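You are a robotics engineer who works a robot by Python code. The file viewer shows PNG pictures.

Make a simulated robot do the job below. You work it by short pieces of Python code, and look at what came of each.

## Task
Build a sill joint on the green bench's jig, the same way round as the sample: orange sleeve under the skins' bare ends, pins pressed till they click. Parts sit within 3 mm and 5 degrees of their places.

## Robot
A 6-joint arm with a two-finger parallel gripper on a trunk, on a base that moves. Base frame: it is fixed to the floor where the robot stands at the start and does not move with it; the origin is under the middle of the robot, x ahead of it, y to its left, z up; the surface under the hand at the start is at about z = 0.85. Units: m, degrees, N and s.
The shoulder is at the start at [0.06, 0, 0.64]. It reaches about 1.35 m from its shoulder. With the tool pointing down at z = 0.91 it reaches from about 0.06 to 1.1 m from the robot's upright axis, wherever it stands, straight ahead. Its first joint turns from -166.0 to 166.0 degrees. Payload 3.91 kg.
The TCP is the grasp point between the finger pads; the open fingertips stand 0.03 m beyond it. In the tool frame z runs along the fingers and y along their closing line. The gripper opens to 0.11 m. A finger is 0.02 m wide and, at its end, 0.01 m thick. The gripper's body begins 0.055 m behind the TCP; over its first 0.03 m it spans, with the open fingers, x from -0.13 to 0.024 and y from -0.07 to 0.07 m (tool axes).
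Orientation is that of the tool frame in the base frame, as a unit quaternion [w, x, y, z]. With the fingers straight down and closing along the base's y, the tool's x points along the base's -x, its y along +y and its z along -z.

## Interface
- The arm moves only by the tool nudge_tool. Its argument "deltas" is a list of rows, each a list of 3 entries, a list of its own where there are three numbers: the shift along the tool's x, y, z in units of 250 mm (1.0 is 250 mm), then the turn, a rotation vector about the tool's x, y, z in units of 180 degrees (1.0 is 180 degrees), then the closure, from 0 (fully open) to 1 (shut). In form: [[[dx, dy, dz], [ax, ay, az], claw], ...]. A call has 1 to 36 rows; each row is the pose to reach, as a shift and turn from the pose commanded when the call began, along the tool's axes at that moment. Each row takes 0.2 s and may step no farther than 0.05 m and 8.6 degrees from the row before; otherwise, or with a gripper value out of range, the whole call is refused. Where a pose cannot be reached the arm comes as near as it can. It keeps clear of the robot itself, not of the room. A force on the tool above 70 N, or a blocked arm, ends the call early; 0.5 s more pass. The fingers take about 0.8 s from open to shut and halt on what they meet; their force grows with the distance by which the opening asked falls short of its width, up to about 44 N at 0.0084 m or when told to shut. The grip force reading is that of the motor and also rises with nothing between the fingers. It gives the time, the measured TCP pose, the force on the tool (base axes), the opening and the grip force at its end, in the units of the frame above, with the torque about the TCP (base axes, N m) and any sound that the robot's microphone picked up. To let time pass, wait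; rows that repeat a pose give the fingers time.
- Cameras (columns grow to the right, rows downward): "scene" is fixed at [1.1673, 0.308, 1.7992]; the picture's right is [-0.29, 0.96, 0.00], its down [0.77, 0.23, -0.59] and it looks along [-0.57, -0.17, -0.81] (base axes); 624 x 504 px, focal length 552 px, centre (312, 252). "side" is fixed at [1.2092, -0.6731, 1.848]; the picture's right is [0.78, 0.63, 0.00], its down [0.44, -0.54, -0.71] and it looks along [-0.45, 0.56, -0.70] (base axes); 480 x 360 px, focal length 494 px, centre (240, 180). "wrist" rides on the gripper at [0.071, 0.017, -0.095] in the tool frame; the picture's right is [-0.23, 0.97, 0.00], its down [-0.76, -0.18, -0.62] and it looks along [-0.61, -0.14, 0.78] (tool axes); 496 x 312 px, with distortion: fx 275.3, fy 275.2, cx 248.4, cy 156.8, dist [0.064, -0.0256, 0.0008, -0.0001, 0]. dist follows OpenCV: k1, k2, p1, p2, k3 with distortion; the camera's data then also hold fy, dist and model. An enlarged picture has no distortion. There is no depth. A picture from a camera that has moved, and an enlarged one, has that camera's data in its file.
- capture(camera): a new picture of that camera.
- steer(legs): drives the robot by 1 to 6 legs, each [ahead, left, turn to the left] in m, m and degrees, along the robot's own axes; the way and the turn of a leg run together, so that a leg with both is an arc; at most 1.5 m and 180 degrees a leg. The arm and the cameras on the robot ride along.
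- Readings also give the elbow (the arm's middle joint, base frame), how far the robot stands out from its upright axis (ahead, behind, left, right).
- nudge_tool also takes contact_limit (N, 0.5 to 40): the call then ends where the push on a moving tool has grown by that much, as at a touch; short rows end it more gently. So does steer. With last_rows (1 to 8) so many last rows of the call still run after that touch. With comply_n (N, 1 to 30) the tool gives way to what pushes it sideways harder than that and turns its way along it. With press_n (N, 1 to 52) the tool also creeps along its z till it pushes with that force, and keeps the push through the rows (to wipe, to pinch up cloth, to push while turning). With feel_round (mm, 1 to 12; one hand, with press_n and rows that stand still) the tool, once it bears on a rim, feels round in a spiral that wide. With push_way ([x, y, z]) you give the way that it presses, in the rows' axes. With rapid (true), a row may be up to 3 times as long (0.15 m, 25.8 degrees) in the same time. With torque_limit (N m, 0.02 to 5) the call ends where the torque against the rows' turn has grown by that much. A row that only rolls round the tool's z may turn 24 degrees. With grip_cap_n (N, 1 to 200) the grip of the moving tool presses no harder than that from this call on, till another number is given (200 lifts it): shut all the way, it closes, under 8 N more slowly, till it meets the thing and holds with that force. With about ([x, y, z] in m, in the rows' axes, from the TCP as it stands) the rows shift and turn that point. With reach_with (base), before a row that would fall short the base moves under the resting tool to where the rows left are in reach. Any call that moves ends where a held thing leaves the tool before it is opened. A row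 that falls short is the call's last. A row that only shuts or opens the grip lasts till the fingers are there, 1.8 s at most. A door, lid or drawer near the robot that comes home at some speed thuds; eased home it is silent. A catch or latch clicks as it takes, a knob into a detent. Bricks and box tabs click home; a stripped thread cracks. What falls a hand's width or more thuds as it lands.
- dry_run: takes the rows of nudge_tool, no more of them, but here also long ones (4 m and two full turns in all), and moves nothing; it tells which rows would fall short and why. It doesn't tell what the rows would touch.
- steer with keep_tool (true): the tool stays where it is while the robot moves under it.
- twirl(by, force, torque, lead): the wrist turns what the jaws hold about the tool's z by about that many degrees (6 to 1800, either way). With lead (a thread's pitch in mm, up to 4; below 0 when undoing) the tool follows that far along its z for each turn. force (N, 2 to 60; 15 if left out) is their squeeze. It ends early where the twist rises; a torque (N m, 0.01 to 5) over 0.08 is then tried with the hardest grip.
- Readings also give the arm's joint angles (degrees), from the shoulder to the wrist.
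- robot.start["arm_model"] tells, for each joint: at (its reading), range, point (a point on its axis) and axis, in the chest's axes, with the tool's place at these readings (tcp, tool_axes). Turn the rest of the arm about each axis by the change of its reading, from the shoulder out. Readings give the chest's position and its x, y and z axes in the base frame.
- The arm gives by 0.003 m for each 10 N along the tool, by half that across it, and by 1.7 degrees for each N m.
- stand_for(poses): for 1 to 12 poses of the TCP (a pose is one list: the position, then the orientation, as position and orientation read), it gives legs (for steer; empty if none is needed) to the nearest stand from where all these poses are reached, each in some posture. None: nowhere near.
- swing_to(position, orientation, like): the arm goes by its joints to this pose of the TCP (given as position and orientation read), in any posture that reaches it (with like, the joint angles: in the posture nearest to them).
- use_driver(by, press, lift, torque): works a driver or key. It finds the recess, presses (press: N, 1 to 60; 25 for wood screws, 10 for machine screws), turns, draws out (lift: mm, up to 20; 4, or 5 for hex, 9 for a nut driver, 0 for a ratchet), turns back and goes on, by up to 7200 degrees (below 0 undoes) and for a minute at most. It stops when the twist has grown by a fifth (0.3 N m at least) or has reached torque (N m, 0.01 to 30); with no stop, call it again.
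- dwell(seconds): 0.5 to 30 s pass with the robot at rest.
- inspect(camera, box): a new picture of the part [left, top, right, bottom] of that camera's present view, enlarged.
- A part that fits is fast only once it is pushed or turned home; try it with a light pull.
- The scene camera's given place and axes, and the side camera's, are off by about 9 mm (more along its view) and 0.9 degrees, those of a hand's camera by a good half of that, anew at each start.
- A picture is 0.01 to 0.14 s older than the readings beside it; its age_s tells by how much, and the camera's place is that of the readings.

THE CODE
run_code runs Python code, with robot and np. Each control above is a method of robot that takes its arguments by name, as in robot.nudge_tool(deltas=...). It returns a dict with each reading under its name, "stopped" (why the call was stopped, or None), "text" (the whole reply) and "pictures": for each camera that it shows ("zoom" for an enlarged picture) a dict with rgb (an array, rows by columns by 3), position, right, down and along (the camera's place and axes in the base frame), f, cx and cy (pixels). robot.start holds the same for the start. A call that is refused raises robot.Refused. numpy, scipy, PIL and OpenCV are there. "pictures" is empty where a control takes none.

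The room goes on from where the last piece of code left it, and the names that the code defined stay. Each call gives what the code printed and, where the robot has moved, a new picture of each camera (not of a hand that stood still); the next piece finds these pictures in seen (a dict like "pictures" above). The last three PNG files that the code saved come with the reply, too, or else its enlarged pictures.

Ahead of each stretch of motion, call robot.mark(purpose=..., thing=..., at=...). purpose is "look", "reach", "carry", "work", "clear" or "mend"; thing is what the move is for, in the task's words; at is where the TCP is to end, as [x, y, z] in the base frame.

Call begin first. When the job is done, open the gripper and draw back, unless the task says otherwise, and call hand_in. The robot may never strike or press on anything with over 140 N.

Request:
begin()

```text
The code runs in /workdir/runs/start0.
t: 0.0
position: [0.6102, -0.2723, 1.1622]
orientation: [-0.001, -0.001, 1.0, 0.001]
wrist_force: [-0.7, -0.7, 0.9]
moment: [-0.03, 0.01, 0.01]
grip_width: 0.1103
gripper_force: 0.2
joint angles: [26.4, 3.2, 0.0, 76.8, 0.0, 99.9, -26.4]
elbow: [0.1322, -0.0353, 1.2271]
robot x, y, heading: [-0.0042, 0.0015, 0.1]
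stands out: [0.742, 0.305, 0.305, 0.343]
chest position: [0.0612, -0.0001, 0.6406]
chest axes: [[1.0, 0.0, -0.003], [0.0, 1.0, 0.001], [0.003, -0.001, 1.0]]
at 0 s; pictures: scene, wrist, side
```

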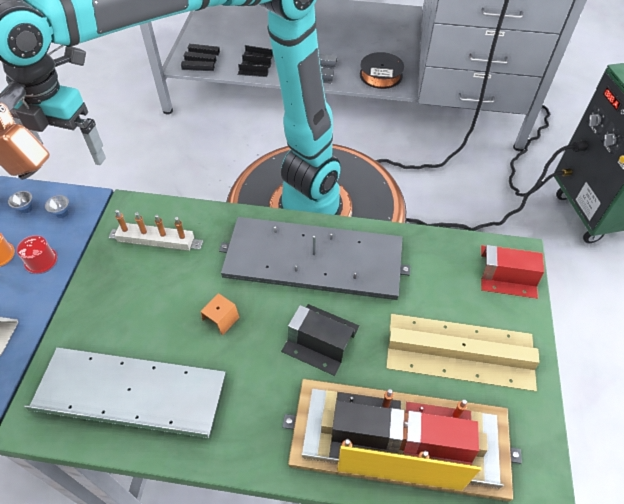

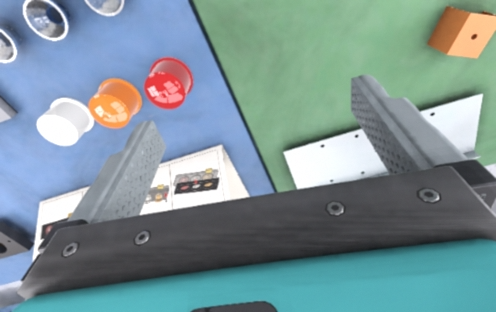

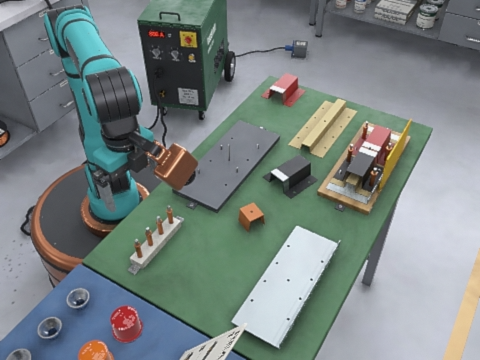

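```python
import json
from PIL import Image
print({k:(v if k not in('pictures',) else None) for k,v in robot.start.items() if k!='text'})
def save(p,name,scale=1):
    im=Image.fromarray(p['rgb'])
    if scale!=1: im=im.resize((int(im.width*scale),int(im.height*scale)),Image.LANCZOS)
    im.save(name)
r=robot.inspect(camera='scene',box=[275,365,535,504]); z1=r['pictures']['zoom']; print({k:v for k,v in z1.items() if k!='rgb'}, z1['rgb'].shape)
save(z1,'a.png')
r=robot.inspect(camera='side',box=[310,105,430,220]); z2=r['pictures']['zoom']; save(z2,'b.png')
r=robot.inspect(camera='scene',box=[205,200,425,310]); z3=r['pictures']['zoom']; save(z3,'c.png')
```

```text
{'stopped': None, 't': 0.0, 'position': [0.6102, -0.2723, 1.1622], 'orientation': [-0.001, -0.001, 1.0, 0.001], 'wrist_force': [-0.7, -0.7, 0.9], 'moment': [-0.03, 0.01, 0.01], 'grip_width': 0.1103, 'gripper_force': 0.2, 'joint angles': [26.4, 3.2, 0.0, 76.8, 0.0, 99.9, -26.4], 'elbow': [0.1322, -0.0353, 1.2271], 'robot x, y, heading': [-0.0042, 0.0015, 0.1], 'stands out': [0.742, 0.305, 0.305, 0.343], 'chest position': [0.0612, -0.0001, 0.6406], 'chest axes': [[1.0, 0.0, -0.003], [0.0, 1.0, 0.001], [0.003, -0.001, 1.0]], 'pictures': None, 'arm_model': {'at': [26.4, 3.21, 0.0, 76.8, 0.04, 99.9, -26.4], 'range': [[-164.0, 164.0], [-84.0, 118.0], [0.0, 0.0], [2.0, 147.0], [-164.0, 164.0], [-115.0, 115.0], [-172.0, 172.0]], 'point': [[-0.0015, 0.0005, -0.1493], [-0.0019, 0.0007, 0.0007], [0.0065, -0.0036, 0.1783], [0.0674, -0.034, 0.5902], [0.2144, -0.1071, 0.6667], [0.5425, -0.2699, 0.7324], [0.5428, -0.27, 0.6624]], 'axis': [[0.003, -0.001, -1.0], [0.4446, 0.8957, 0.0004], [0.0, 0.0, 0.0], [0.4446, 0.8957, 0.0004], [0.8816, -0.4377, 0.1767], [0.4445, 0.8958, 0.0012], [0.0049, -0.0011, -1.0]], 'slides': [False, False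, False, False, False, False, False], 'tcp': [0.5435, -0.2702, 0.5274], 'tool_axes': [[-1.0, -0.0002, -0.0049], [-0.0002, 1.0, -0.0011], [0.0049, -0.0011, -1.0]]}}
{'position': array([1.1673, 0.308 , 1.7992]), 'right': array([-0.288 ,  0.9576,  0.    ]), 'down': array([ 0.7728,  0.2324, -0.5906]), 'along': array([-0.5656, -0.1701, -0.807 ]), 'f': 1326.1, 'cx': 88.8, 'cy': -100.8, 'age_s': 0.041} (504, 624, 3)
at 0 s; pictures: a.png, b.png, c.png
```

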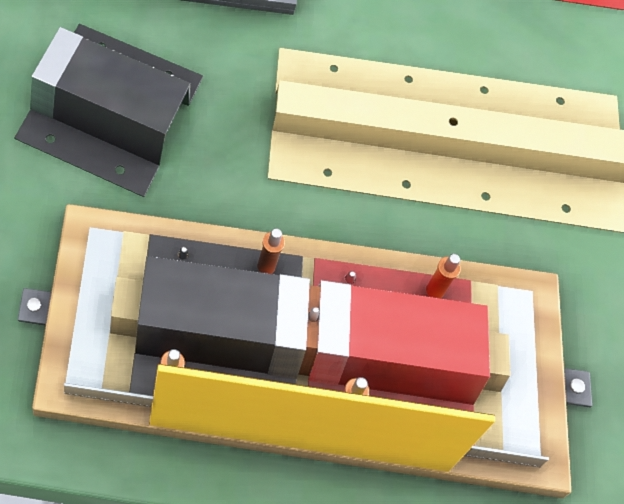

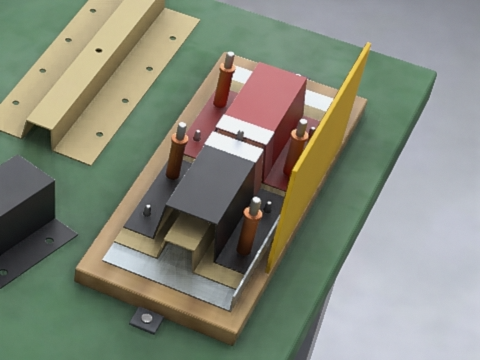

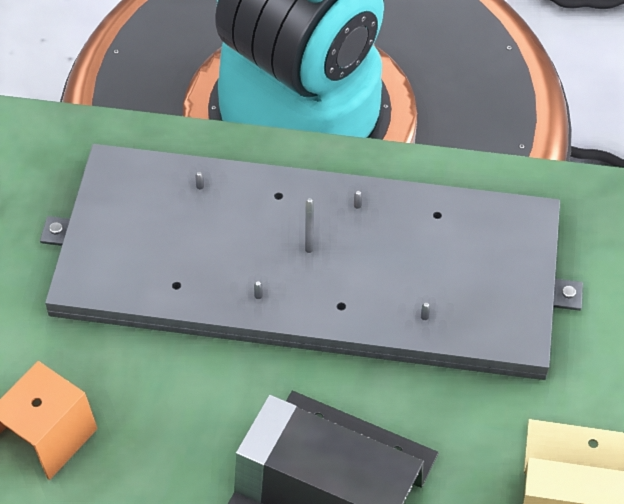

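```python
def zoom(cam,box,name=None,scale=1):
    r=robot.inspect(camera=cam,box=box); z=r['pictures']['zoom']
    if name: save(z,name,scale)
    return z
za=zoom('scene',[15,330,235,450],'a.png',1.5)
zb=zoom('scene',[100,195,210,265],'b.png',1.5)
zc=zoom('side',[220,215,350,360],'c.png',1.5)
```

```text
at 0 s; pictures: a.png, b.png, c.png
```

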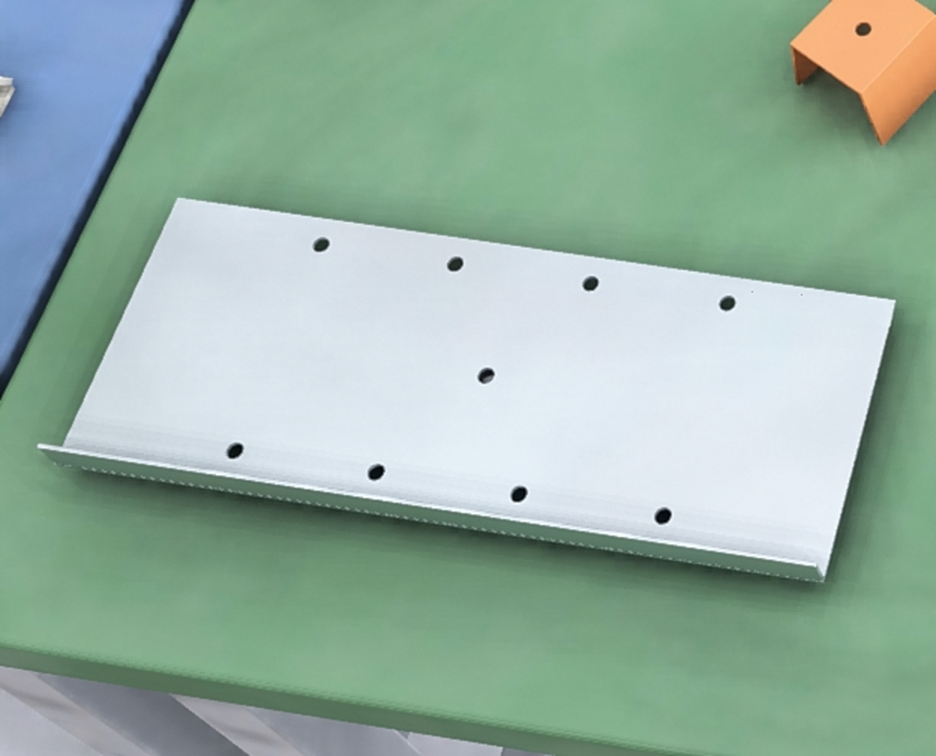

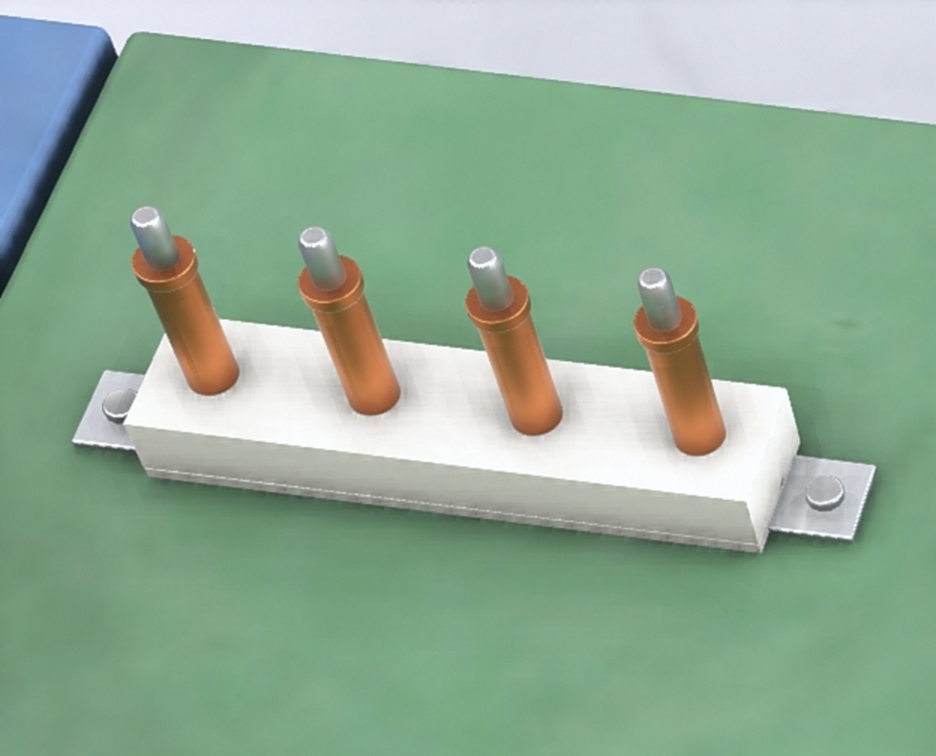

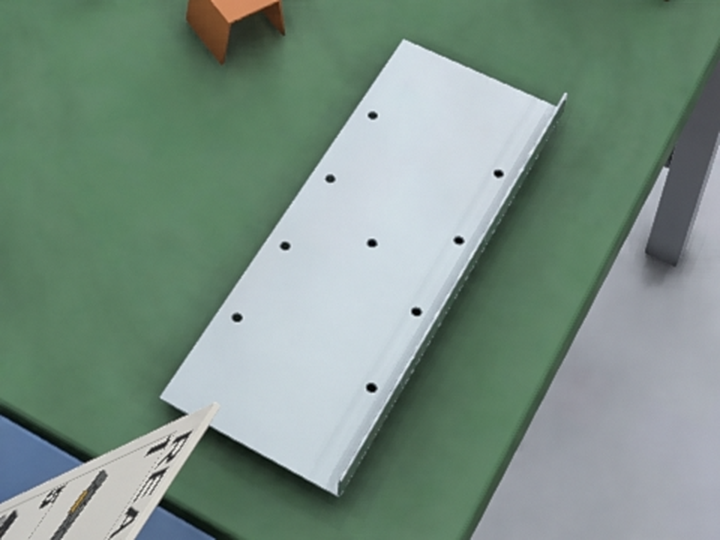

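```python
za=zoom('scene',[285,375,405,485],'a.png',1.5)
zb=zoom('scene',[400,385,530,504],'b.png',1.5)
zc=zoom('side',[315,140,400,215],'c.png',2)
```

```text
at 0 s; pictures: a.png, b.png, c.png
```

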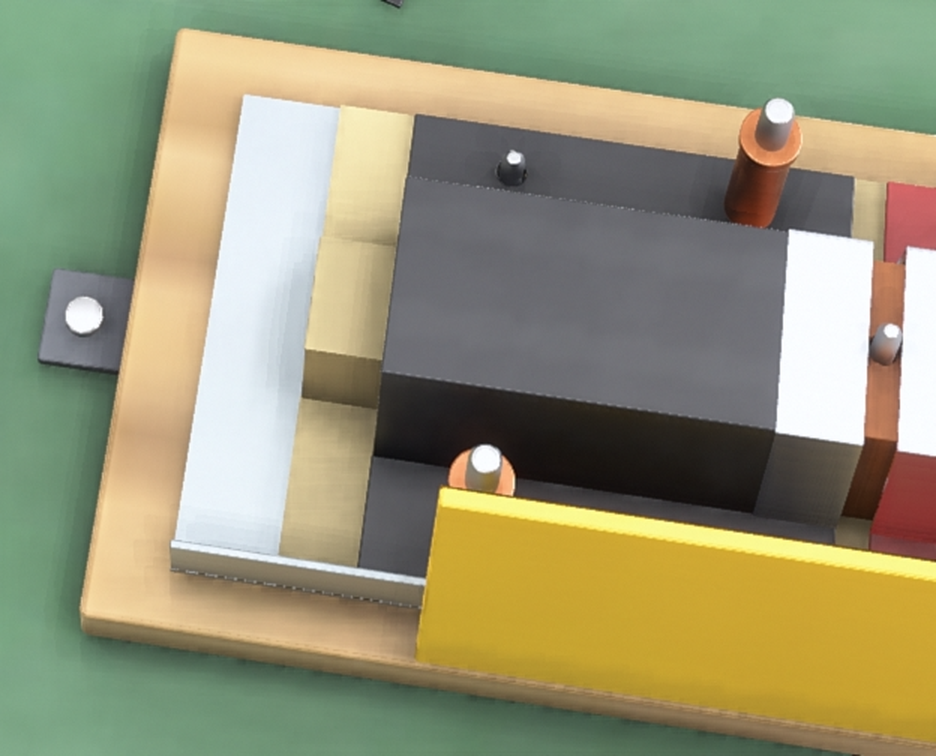

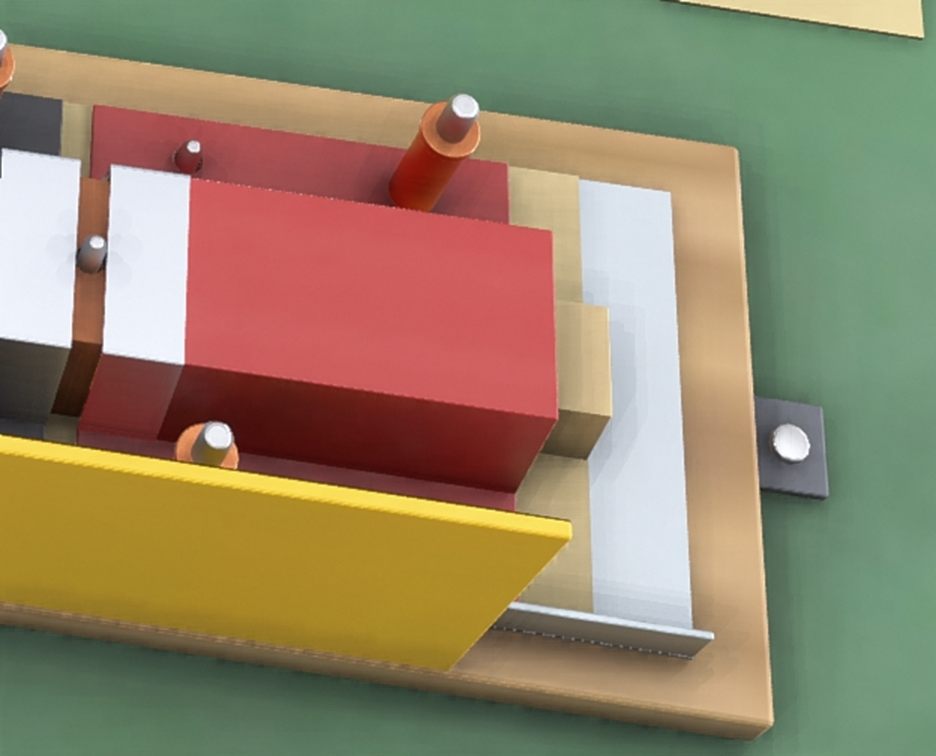

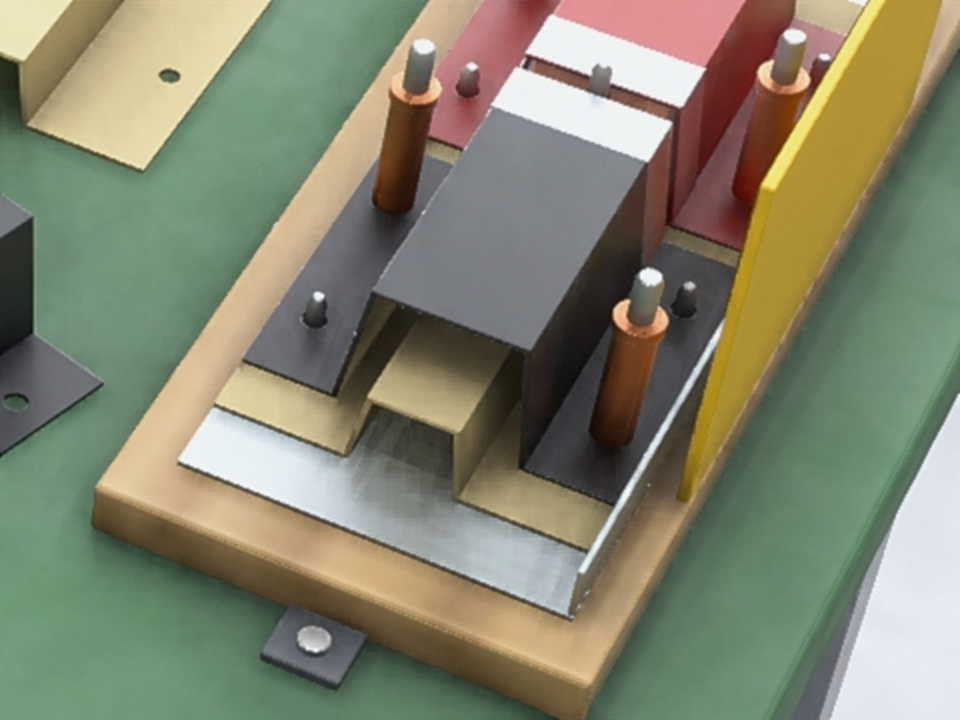

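```python
za=zoom('scene',[465,230,565,310],'a.png',1.5)
zb=zoom('scene',[270,295,370,380],'b.png',1.5)
zc=zoom('scene',[180,275,260,345],'c.png',1.5)
```

```text
at 0 s; pictures: a.png, b.png, c.png
```

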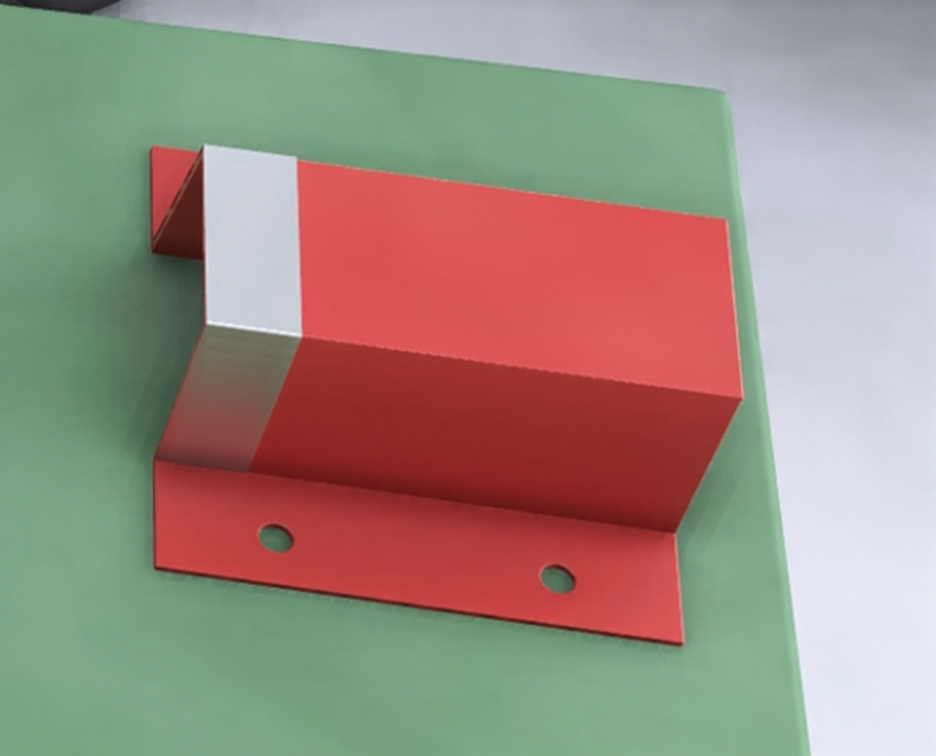

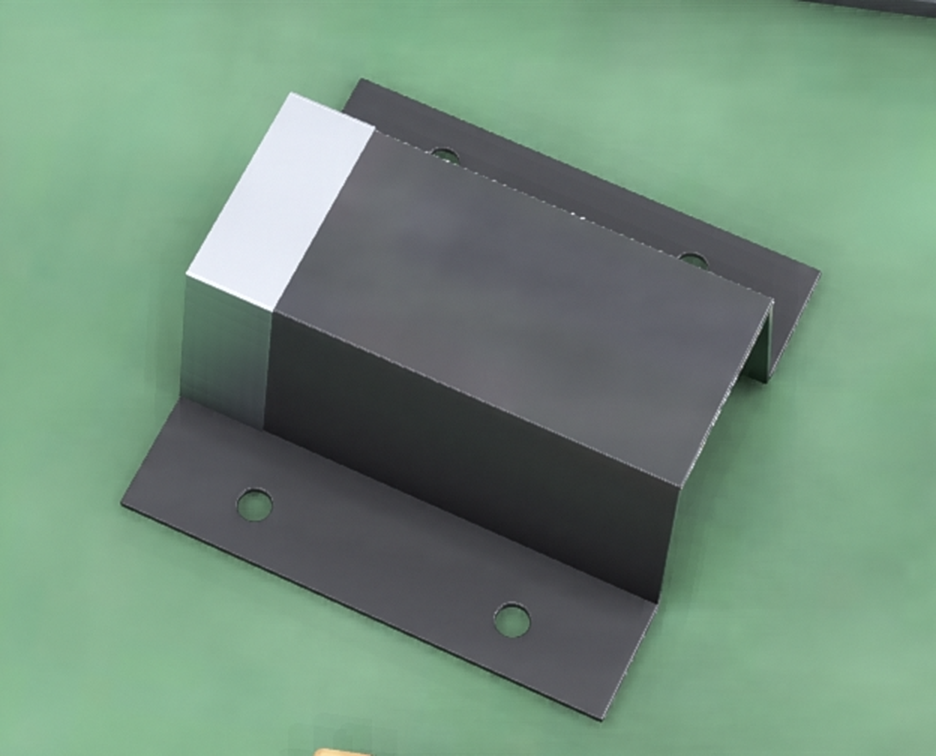

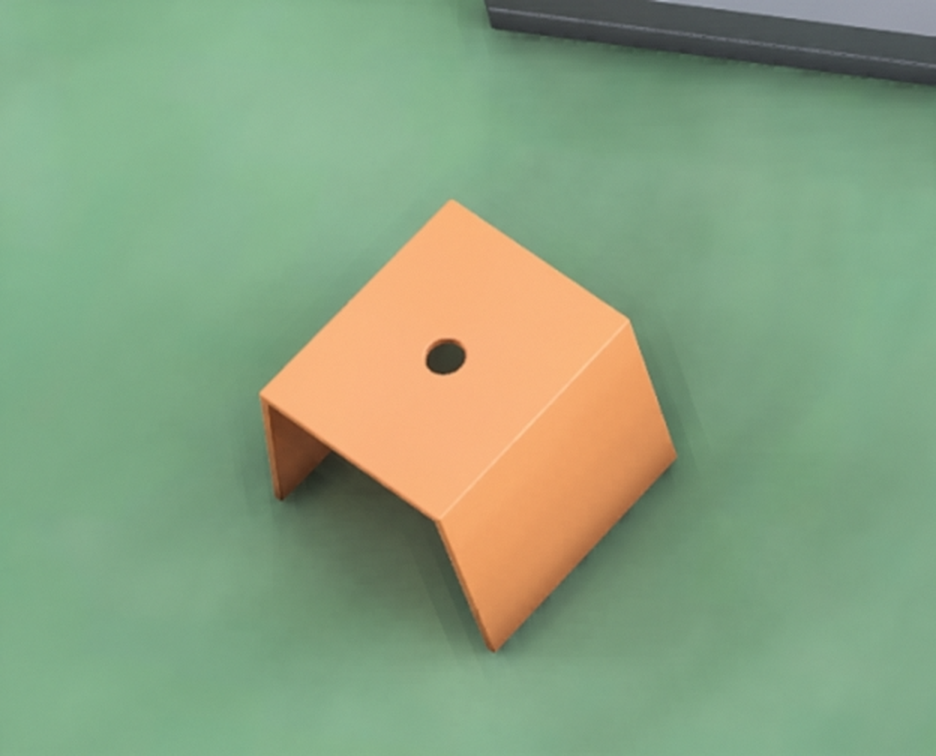

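```python
za=zoom('side',[250,60,370,165],'a.png',2)
zb=zoom('side',[225,145,325,240],'b.png',2)
zc=zoom('side',[170,110,290,220],'c.png',2)
```

```text
at 0 s; pictures: a.png, b.png, c.png
```

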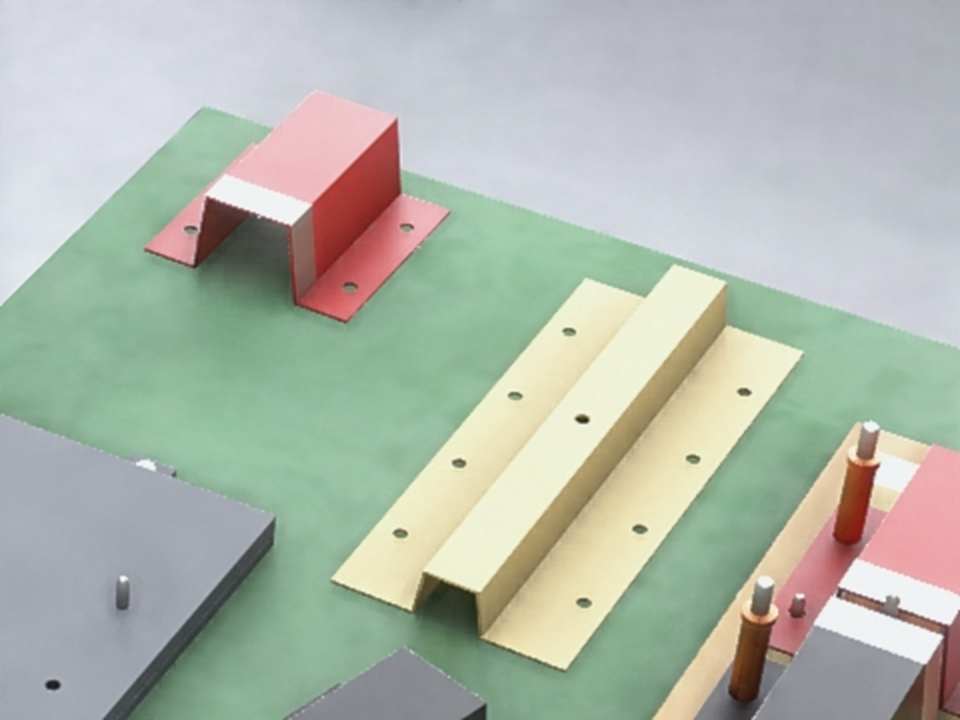

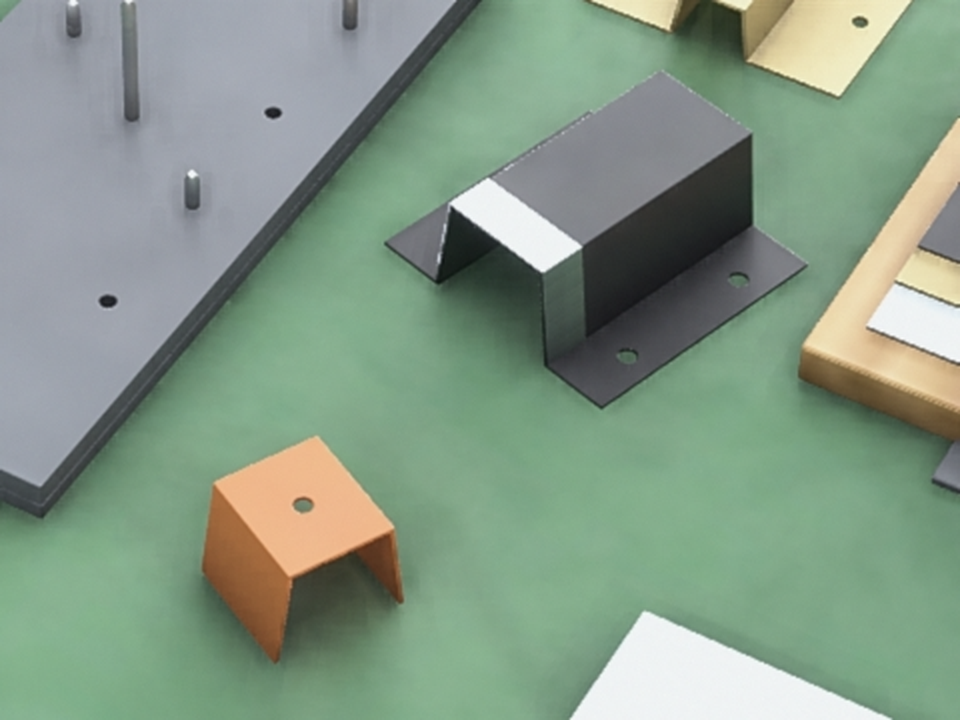

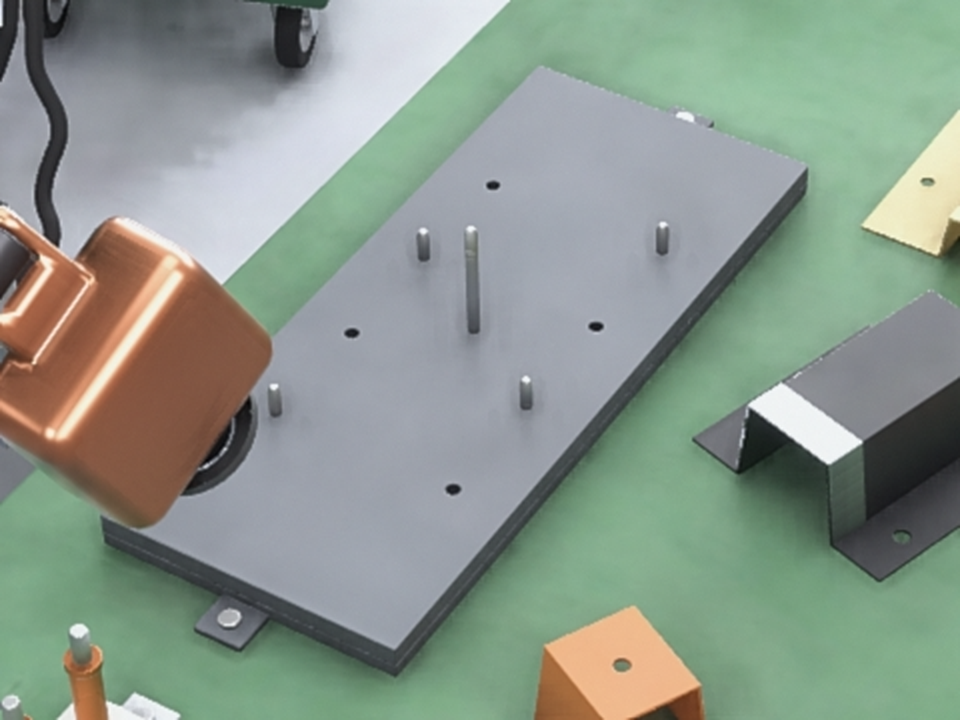

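```python
import time, cv2
from scipy.spatial.transform import Rotation as Rot
SZ={'scene':(624,504),'side':(480,360),'wrist':(496,312)}
CAM0={c:robot.start['pictures'][c] for c in SZ}
for c in SZ: print(c,{k:v for k,v in CAM0[c].items() if k!='rgb'})
def mosaic(cam,x0,y0,nx,ny,S=6):
    W,H=SZ[cam]; w,h=W//S,H//S
    out=np.zeros((H*S,W*S,3),np.uint8)
    for j in range(ny):
        for i in range(nx):
            l=min(x0+i*w,W-w); t=min(y0+j*h,H-h)
            z=robot.inspect(camera=cam,box=[l,t,l+w,t+h])['pictures']['zoom']
            assert abs(z['f']-S*CAM0[cam]['f'])<2,(z['f'])
            out[t*S:t*S+H,l*S:l*S+W]=z['rgb']
    return out
t=time.time()
Ms=mosaic('scene',0,0,6,6); Md=mosaic('side',0,0,6,6)
print(time.time()-t)
Image.fromarray(Ms).save('Ms0.png');Image.fromarray(Md).save('Md0.png')
z=zoom('wrist',[248,0,496,156],'c.png',2); print({k:v for k,v in z.items() if k!='rgb'},z['rgb'].shape)
Image.fromarray(Ms[0:1200,0:900]).save('a.png');Image.fromarray(Md[500:1400,500:1400]).save('b.png')
```

```text
scene {'position': array([1.1673, 0.308 , 1.7992]), 'right': array([-0.288 ,  0.9576,  0.    ]), 'down': array([ 0.7728,  0.2324, -0.5906]), 'along': array([-0.5656, -0.1701, -0.807 ]), 'f': 552.5, 'cx': 312.0, 'cy': 252.0, 'age_s': 0.041}
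side {'position': array([ 1.2092, -0.6731,  1.848 ]), 'right': array([0.7785, 0.6277, 0.    ]), 'down': array([ 0.4389, -0.5444, -0.7149]), 'along': array([-0.4487,  0.5565, -0.6993]), 'f': 494.5, 'cx': 240.0, 'cy': 180.0, 'age_s': 0.046}
wrist {'position': array([ 0.5401, -0.2539,  1.2578]), 'right': array([2.264e-01, 9.741e-01, 2.000e-04]), 'down': array([ 0.7623, -0.1773,  0.6225]), 'along': array([ 0.6064, -0.1408, -0.7827]), 'f': 275.3, 'cx': 248.4, 'cy': 156.8, 'fy': 275.2, 'dist': array([ 0.064 , -0.0256,  0.0008, -0.0001,  0.    ]), 'model': 'radial', 'age_s': 0.033}
49.80874752998352
{'position': array([ 0.5401, -0.2539,  1.2578]), 'right': array([2.264e-01, 9.741e-01, 2.000e-04]), 'down': array([ 0.7623, -0.1773,  0.6225]), 'along': array([ 0.6064, -0.1408, -0.7827]), 'f': 558.8, 'cx': 5.1, 'cy': 313.1, 'age_s': 0.033} (312, 496, 3)
at 0 s; pictures: c.png, a.png, b.png
```

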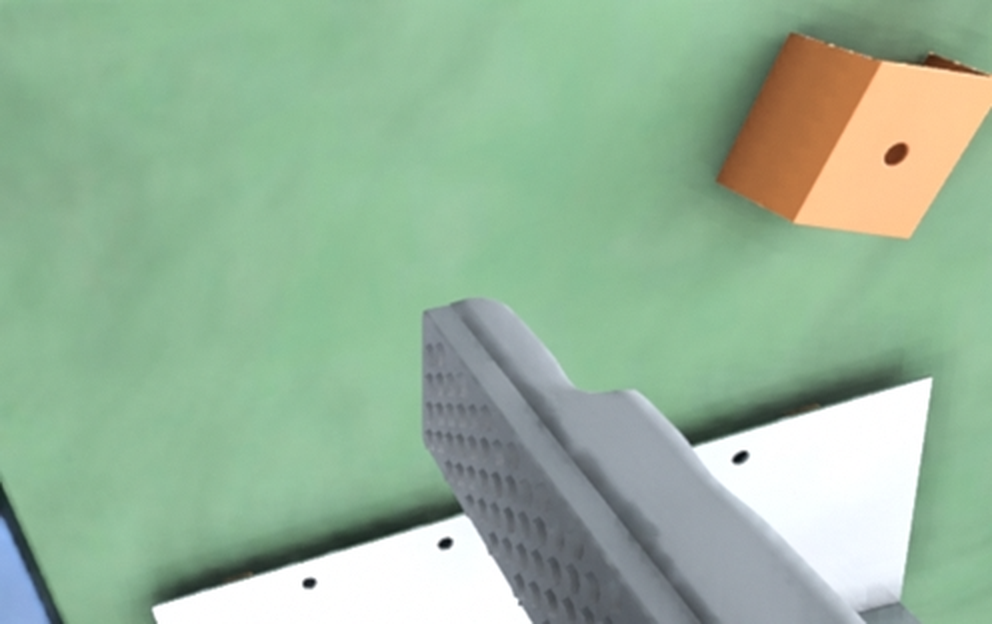

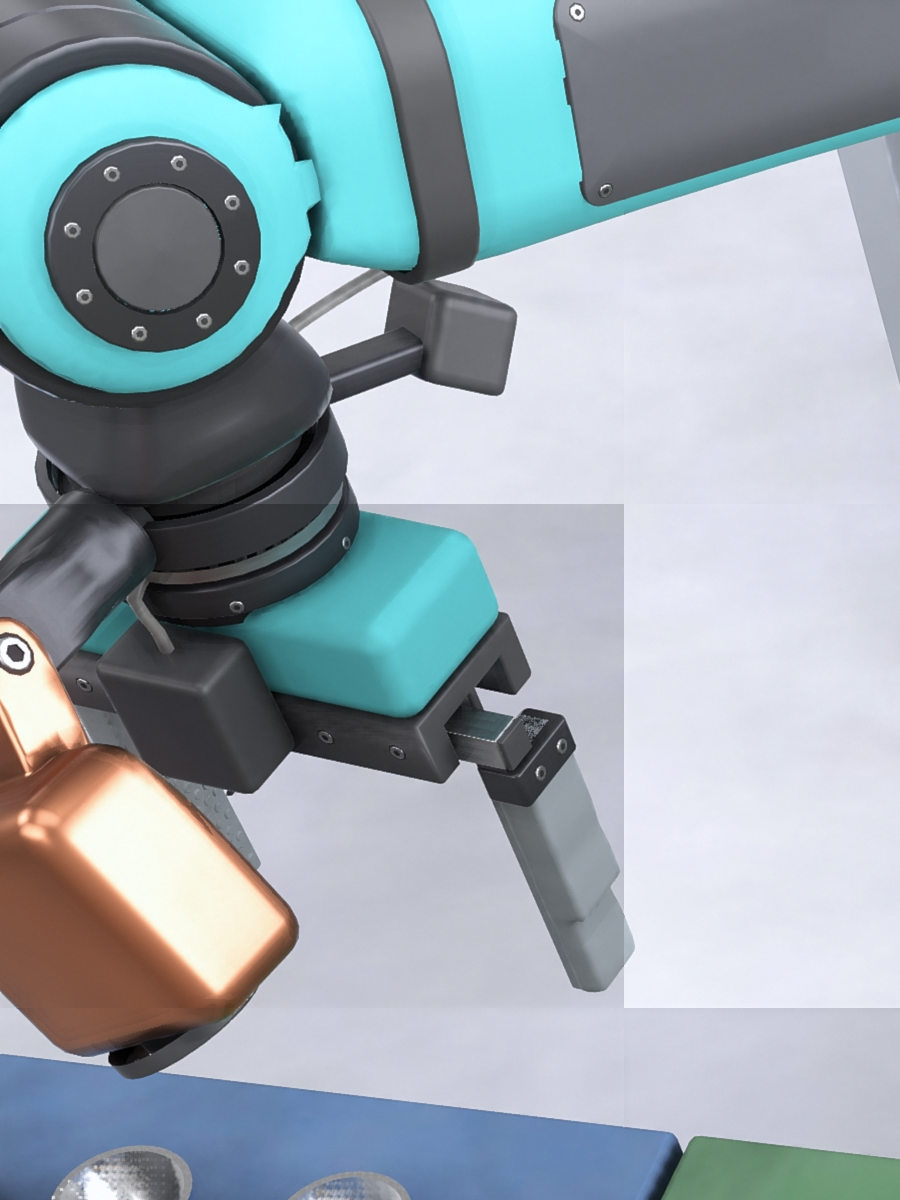

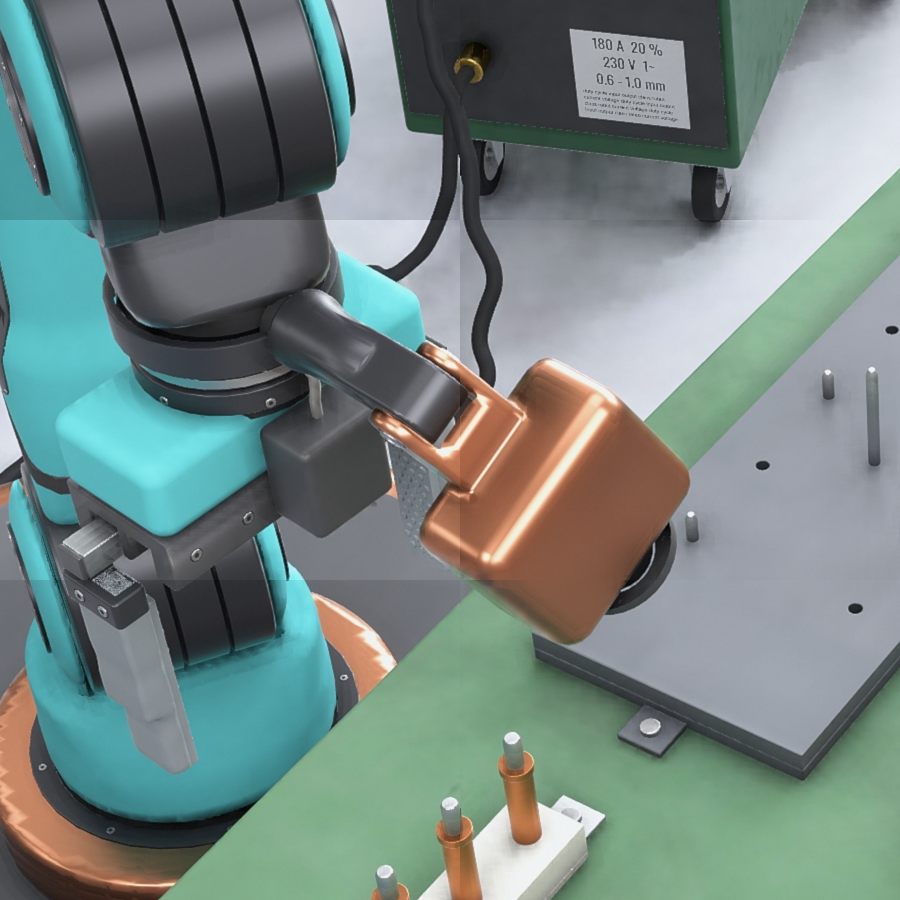

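```python
def d2o(cam,box,sc,pts):
    W,H=SZ[cam]; l,t,r,b=box; s=min(W/(r-l),H/(b-t)); cx,cy=(l+r)/2,(t+b)/2
    return [((u/sc-W/2)/s+cx,(v/sc-H/2)/s+cy) for u,v in pts]
from scipy import ndimage as ndi
def holefit(img,u,v,R=22,dbg=None):
    # continuous coords in img; ray casting to strongest outer colour edge against the surround, ellipse fit
    f=cv2.GaussianBlur(img[max(0,int(v)-3*R):int(v)+3*R,max(0,int(u)-3*R):int(u)+3*R].astype(np.float32),(0,0),0.7)
    ox,oy=max(0,int(u)-3*R),max(0,int(v)-3*R)
    c=np.array([u-ox,v-oy])
    for it in range(3):
        P=[]
        for a in np.linspace(0,2*np.pi,48,endpoint=False):
            rr=np.arange(0,R,0.25); xs=c[0]+rr*np.cos(a)-.5; ys=c[1]+rr*np.sin(a)-.5
            s=np.stack([ndi.map_coordinates(f[...,k],[ys,xs],order=1,mode='nearest') for k in range(3)],1)
            bg=s[-8:].mean(0); d=np.linalg.norm(s-bg,axis=1)
            m=d.max(); idx=np.where(d>0.5*m)[0]
            i=idx[-1]
            if i+1>=len(rr): continue
            r=rr[i]+0.25*(d[i]-0.5*m)/(d[i]-d[i+1]+1e-9)
            P.append(c+r*np.array([np.cos(a),np.sin(a)]))
        P=np.array(P,np.float32)
        for k in range(3):
            e=cv2.fitEllipse(P); ce=np.array(e[0]); th=np.radians(e[2]); Rm=np.array([[np.cos(th),np.sin(th)],[-np.sin(th),np.cos(th)]])
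            q=(P-ce)@Rm.T/(np.array(e[1])/2); res=np.abs(np.linalg.norm(q,axis=1)-1)
            P=P[res<max(0.04,np.percentile(res,85))]
        c=ce
    return c+[ox,oy],e[1],e[2]
approx={'scene':{},'side':{}}
def add(cam,box,sc,names,pts):
    for n,p in zip(names,d2o(cam,box,sc,pts)): approx[cam][n]=p
PL=['pl_n0','pl_n1','pl_n2','pl_n3','pl_c','pl_f0','pl_f1','pl_f2','pl_f3']
add('scene',[15,330,235,450],1.5,PL,[(321,244),(455,264),(590,284),(727,303),(486,376),(235,451),(376,472),(519,494),(663,516)])
add('side',[220,215,350,360],1.5,PL,[(237,317),(285,246),(330,178),(373,115),(372,243),(371,387),(416,311),(459,240),(499,173)])
HT=[n.replace('pl','ht') for n in PL]
add('scene',[275,365,535,504],1,HT,[(334,68),(408,79),(484,90),(560,101),(453,121),(327,172),(406,184),(486,196),(566,208)])
add('side',[250,60,370,165],2,HT,[(400,533),(459,463),(515,396),(569,331),(582,419),(584,603),(640,529),(693,459),(744,392)])
JG=['j_n1','j_n3','j_f0','j_f2']
add('scene',[205,200,425,310],1,JG,[(278,196),(437,215),(176,286),(341,306)])
add('side',[170,110,290,220],2,JG,[(352,333),(493,185),(453,489),(596,326)])
add('scene',[465,230,565,310],1.5,['rd_f0','rd_f1'],[(275,538),(557,579)])
add('side',[250,60,370,165],2,['rd_f0','rd_f1'],[(350,288),(407,228)])
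add('scene',[270,295,370,380],1.5,['bk_f0','bk_f1'],[(255,504),(512,620)])
add('side',[225,145,325,240],2,['bk_f0','bk_f1'],[(627,356),(738,279)])
add('scene',[180,275,260,345],1.5,['sl_c'],[(445,356)])
add('side',[225,145,325,240],2,['sl_c'],[(303,505)])
MOS={'scene':Ms,'side':Md}
obs={'scene':{},'side':{}}
tiles=[]
for cam in obs:
    for n,p in approx[cam].items():
        c,ax,an=holefit(MOS[cam],p[0]*6,p[1]*6,R=20 if cam=='scene' else 15)
        obs[cam][n]=c/6
        x0,y0=int(c[0])-20,int(c[1])-20
        t=cv2.resize(MOS[cam][y0:y0+40,x0:x0+40],None,fx=3,fy=3,interpolation=cv2.INTER_CUBIC)
        cv2.ellipse(t,(((c[0]-x0)*3-.5,(c[1]-y0)*3-.5),(ax[0]*3,ax[1]*3),an),(255,0,255),1)
        cv2.putText(t,n,(2,12),0,0.45,(0,0,255),1); tiles.append(t)
def sheet(tiles,n):
    while len(tiles)%n: tiles=tiles+[np.zeros_like(tiles[0])]
    return np.vstack([np.hstack(tiles[i:i+n]) for i in range(0,len(tiles),n)])
Image.fromarray(sheet(tiles,9)).save('a.png')
def ray(C,uv):
    d=C['along']+C['right']*(uv[0]-C['cx'])/C['f']+C['down']*(uv[1]-C['cy'])/C['f']
    return np.array(C['position']),d/np.linalg.norm(d)
def tri(rays):
    A=np.zeros((3,3));b=np.zeros(3)
    for o,d in rays:
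        M=np.eye(3)-np.outer(d,d);A+=M;b+=M@o
    p=np.linalg.solve(A,b)
    return p,[np.linalg.norm(np.cross(p-o,d)) for o,d in rays]
np.set_printoptions(precision=4,suppress=True,linewidth=150)
for n in obs['scene']:
    p,e=tri([ray(CAM0[c],obs[c][n]) for c in obs]); print(n,p,round(e[0]*2000,1))
```

```text
pl_n0 [ 0.864  -0.194   0.8938] 14.5
pl_n1 [ 0.8558 -0.1359  0.8937] 14.2
pl_n2 [ 0.8477 -0.0779  0.8937] 13.9
pl_n3 [ 0.8396 -0.0198  0.8938] 13.5
pl_c [ 0.8959 -0.1006  0.8934] 14.1
pl_f0 [ 0.9523 -0.1812  0.8929] 15.0
pl_f1 [ 0.9442 -0.1231  0.8926] 14.5
pl_f2 [ 0.9361 -0.0651  0.893 ] 14.1
pl_f3 [ 0.928  -0.007   0.8932] 13.7
ht_n0 [0.6444 0.3585 0.8616] 76.0
ht_n1 [0.6385 0.4144 0.8644] 75.7
ht_n2 [0.6313 0.4726 0.8648] 75.3
ht_n3 [0.6249 0.5288 0.867 ] 74.7
ht_c [0.6779 0.4501 0.8889] 72.9
ht_f0 [0.7335 0.3674 0.8669] 71.2
ht_f1 [0.7264 0.4246 0.8684] 70.1
ht_f2 [0.7191 0.482  0.8695] 68.9
ht_f3 [0.7154 0.5352 0.8737] 71.2
j_n1 [0.4927 0.0875 0.8983] 12.1
j_n3 [0.4769 0.2031 0.8989] 12.1
j_f0 [0.5886 0.0424 0.8975] 12.5
j_f2 [0.5727 0.1581 0.8981] 12.3
rd_f0 [0.4994 0.4826 0.8867] 11.8
rd_f1 [0.4933 0.5397 0.8878] 11.9
bk_f0 [0.7411 0.1507 0.8817] 12.4
bk_f1 [0.7503 0.2086 0.8818] 12.1
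sl_c [ 0.7159 -0.007   0.9204] 13.0
at 0 s; pictures: a.png
```

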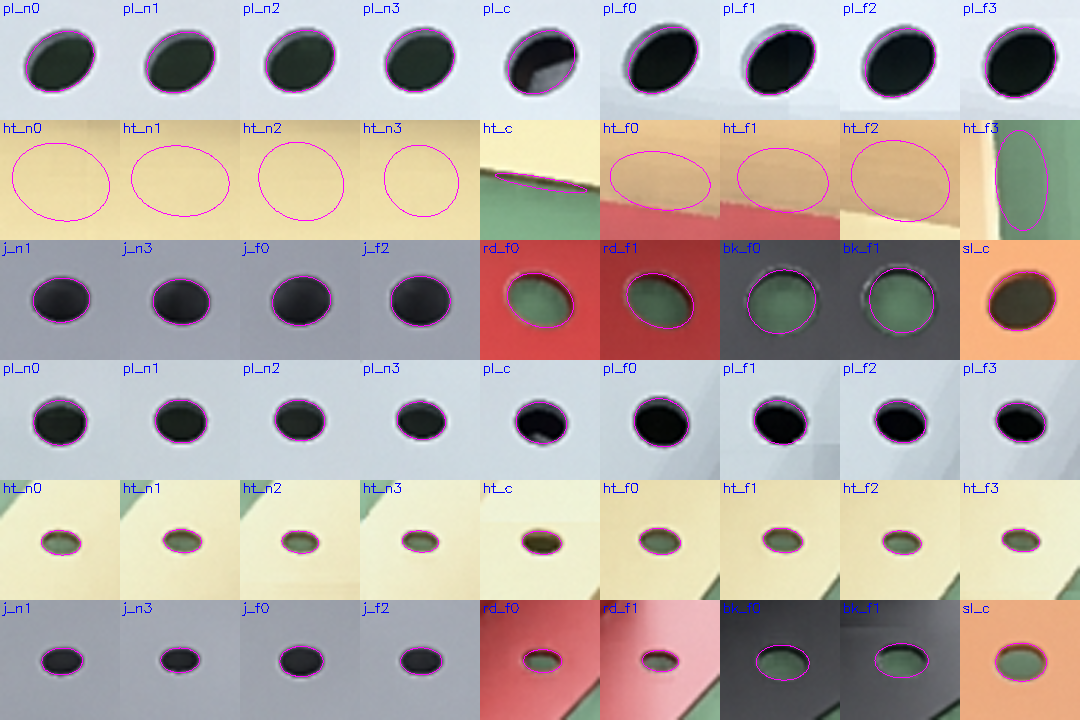

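```python
for n,(u,v) in zip(HT,[(334,68),(408,79),(484,90),(560,101),(453,121),(327,172),(406,184),(486,196),(566,208)]):
    c,ax,an=holefit(Ms,(275+u/2.4)*6,(294+v/2.4)*6,R=20); obs['scene'][n]=c/6
    p,e=tri([ray(CAM0[c],obs[c][n]) for c in obs]); print(n,p,round(e[0]*2000,1),ax)
z=zoom('wrist',[275,110,375,175],'a.png',2)
z=zoom('wrist',[410,75,496,135],'b.png',2)
Image.fromarray(Ms[2040:2680,100:1400]).save('c.png')
```

```text
ht_n0 [0.621  0.346  0.8843] 11.9 (18.3853816986084, 22.115760803222656)
ht_n1 [0.6142 0.4035 0.8852] 11.8 (18.381444931030273, 22.199796676635742)
ht_n2 [0.6075 0.4608 0.8861] 11.7 (18.188514709472656, 22.90018653869629)
ht_n3 [0.6007 0.5179 0.887 ] 11.6 (18.147769927978516, 23.25847816467285)
ht_c [0.6547 0.4381 0.9091] 11.7 (19.72285270690918, 23.561594009399414)
ht_f0 [0.7093 0.3576 0.8841] 11.7 (20.289974212646484, 23.24791717529297)
ht_f1 [0.7024 0.4151 0.885 ] 11.5 (20.147703170776367, 23.87175750732422)
ht_f2 [0.6956 0.4723 0.886 ] 11.3 (20.012235641479492, 24.363643646240234)
ht_f3 [0.6889 0.5294 0.8871] 11.1 (19.837261199951172, 24.991777420043945)
at 0 s; pictures: a.png, b.png, c.png
```

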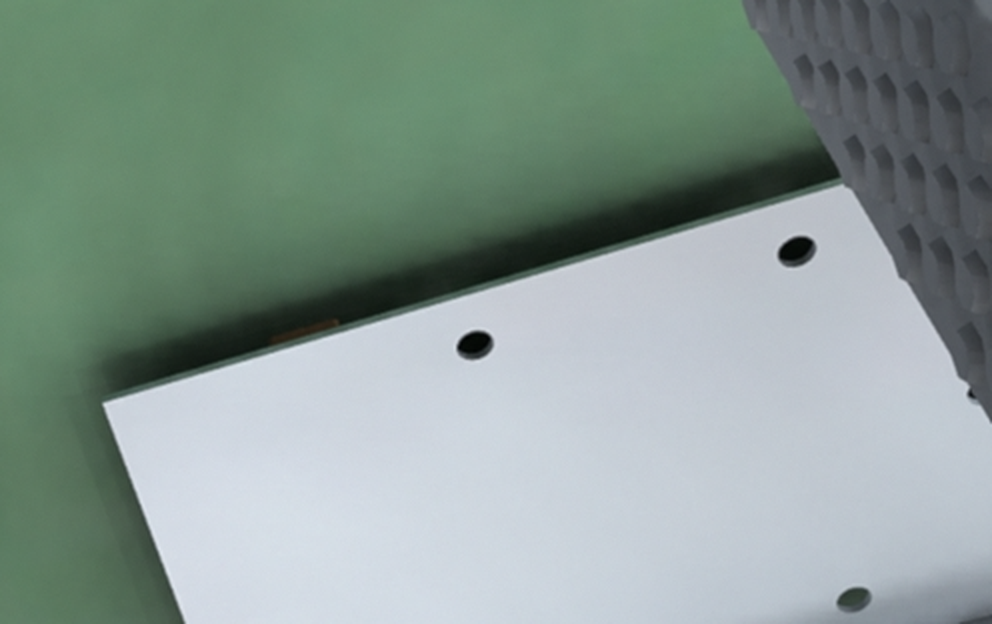

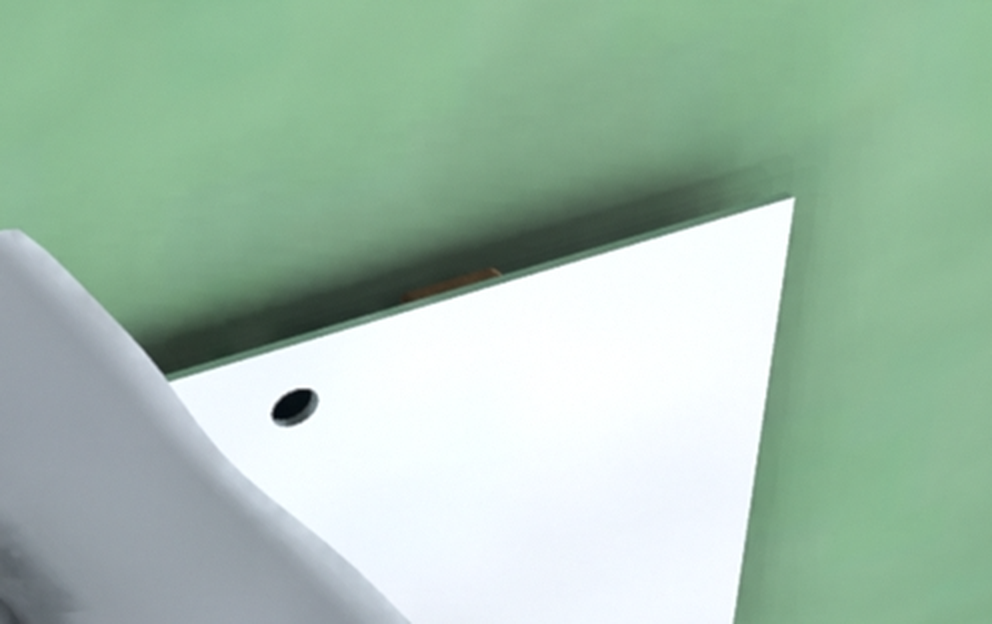

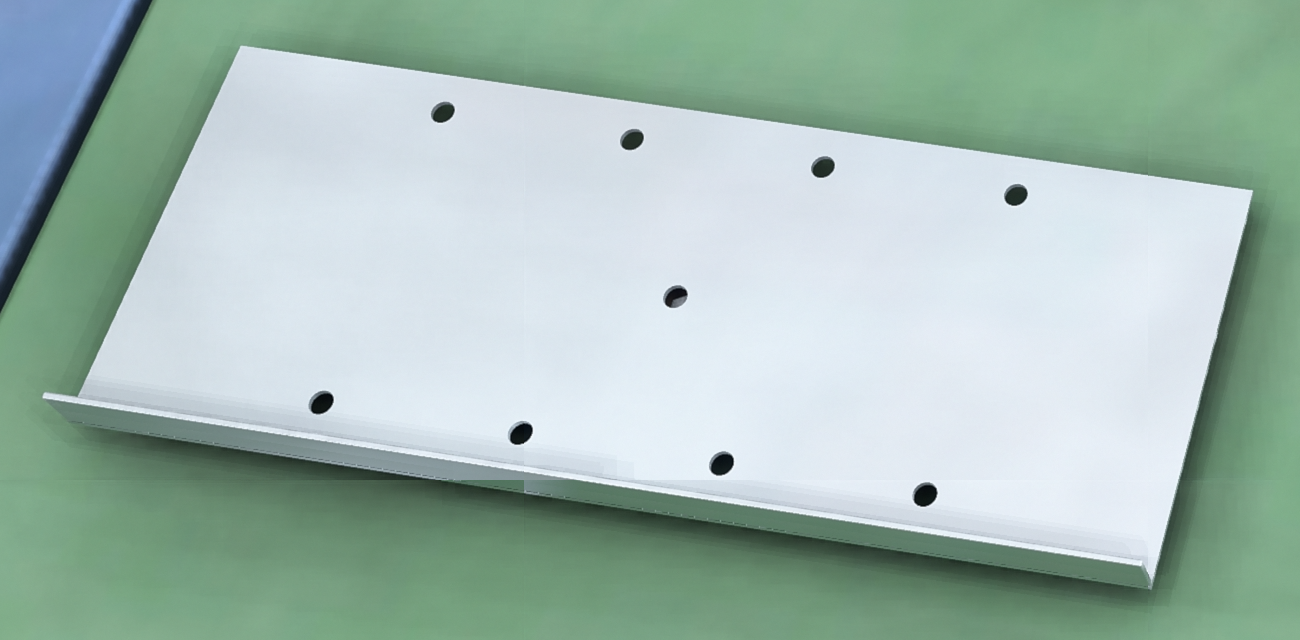

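```python
def Rof(C): 
    M=np.stack([C['right'],C['down'],C['along']],1); U,_,Vt=np.linalg.svd(M); return U@Vt
def q2R(q): return Rot.from_quat([q[1],q[2],q[3],q[0]]).as_matrix()
def wbox(u,v,S=6):
    W,H=SZ['wrist']; w,h=W/S,H/S
    l=min(max(u-w/2,0),W-w); t=min(max(v-h/2,0),H-h); return [l,t,l+w,t+h]
W0=CAM0['wrist']
def undist(uv):
    K=np.array([[W0['f'],0,W0['cx']],[0,W0['fy'],W0['cy']],[0,0,1]])
    return cv2.undistortPoints(np.array([[uv]],float),K,np.array(W0['dist']))[0,0]
def dist(xy):
    K=np.array([[W0['f'],0,W0['cx']],[0,W0['fy'],W0['cy']],[0,0,1]])
    return cv2.projectPoints(np.array([[xy[0],xy[1],1.]]),np.zeros(3),np.zeros(3),K,np.array(W0['dist']))[0][0,0]
def wmosaic(F=1100,rows=(0,1,2),S=4):
    # undistorted mosaic, focal F, centre at (1000,640)
    out=np.zeros((1280,2000,3),np.uint8); W,H=SZ['wrist']; w,h=W/S,H/S
    for t in np.arange(0,H*0.72,h*0.9):
        for l in np.linspace(0,W-w,5):
            z=robot.inspect(camera='wrist',box=[float(l),float(t),float(l+w),float(t+h)])['pictures']['zoom']
            s=F/z['f']; A=np.array([[s,0,1000-s*z['cx']+0.5*s-0.5],[0,s,640-s*z['cy']+0.5*s-0.5]])
            im=cv2.warpAffine(z['rgb'],A,(2000,1280),flags=cv2.INTER_CUBIC)
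            m=cv2.warpAffine(np.full((H,W),255,np.uint8),A,(2000,1280))
            m=cv2.erode(m,np.ones((5,5),np.uint8))>254
            out[m]=im[m]
    return dict(rgb=out,f=F,cx=1000,cy=640,position=z['position'],right=z['right'],down=z['down'],along=z['along'])
t=time.time(); Wm0=wmosaic(); print(time.time()-t)
Image.fromarray(Wm0['rgb'][:950]).save('a.png')
```

```text
17.83638644218445
at 0 s; pictures: a.png
```

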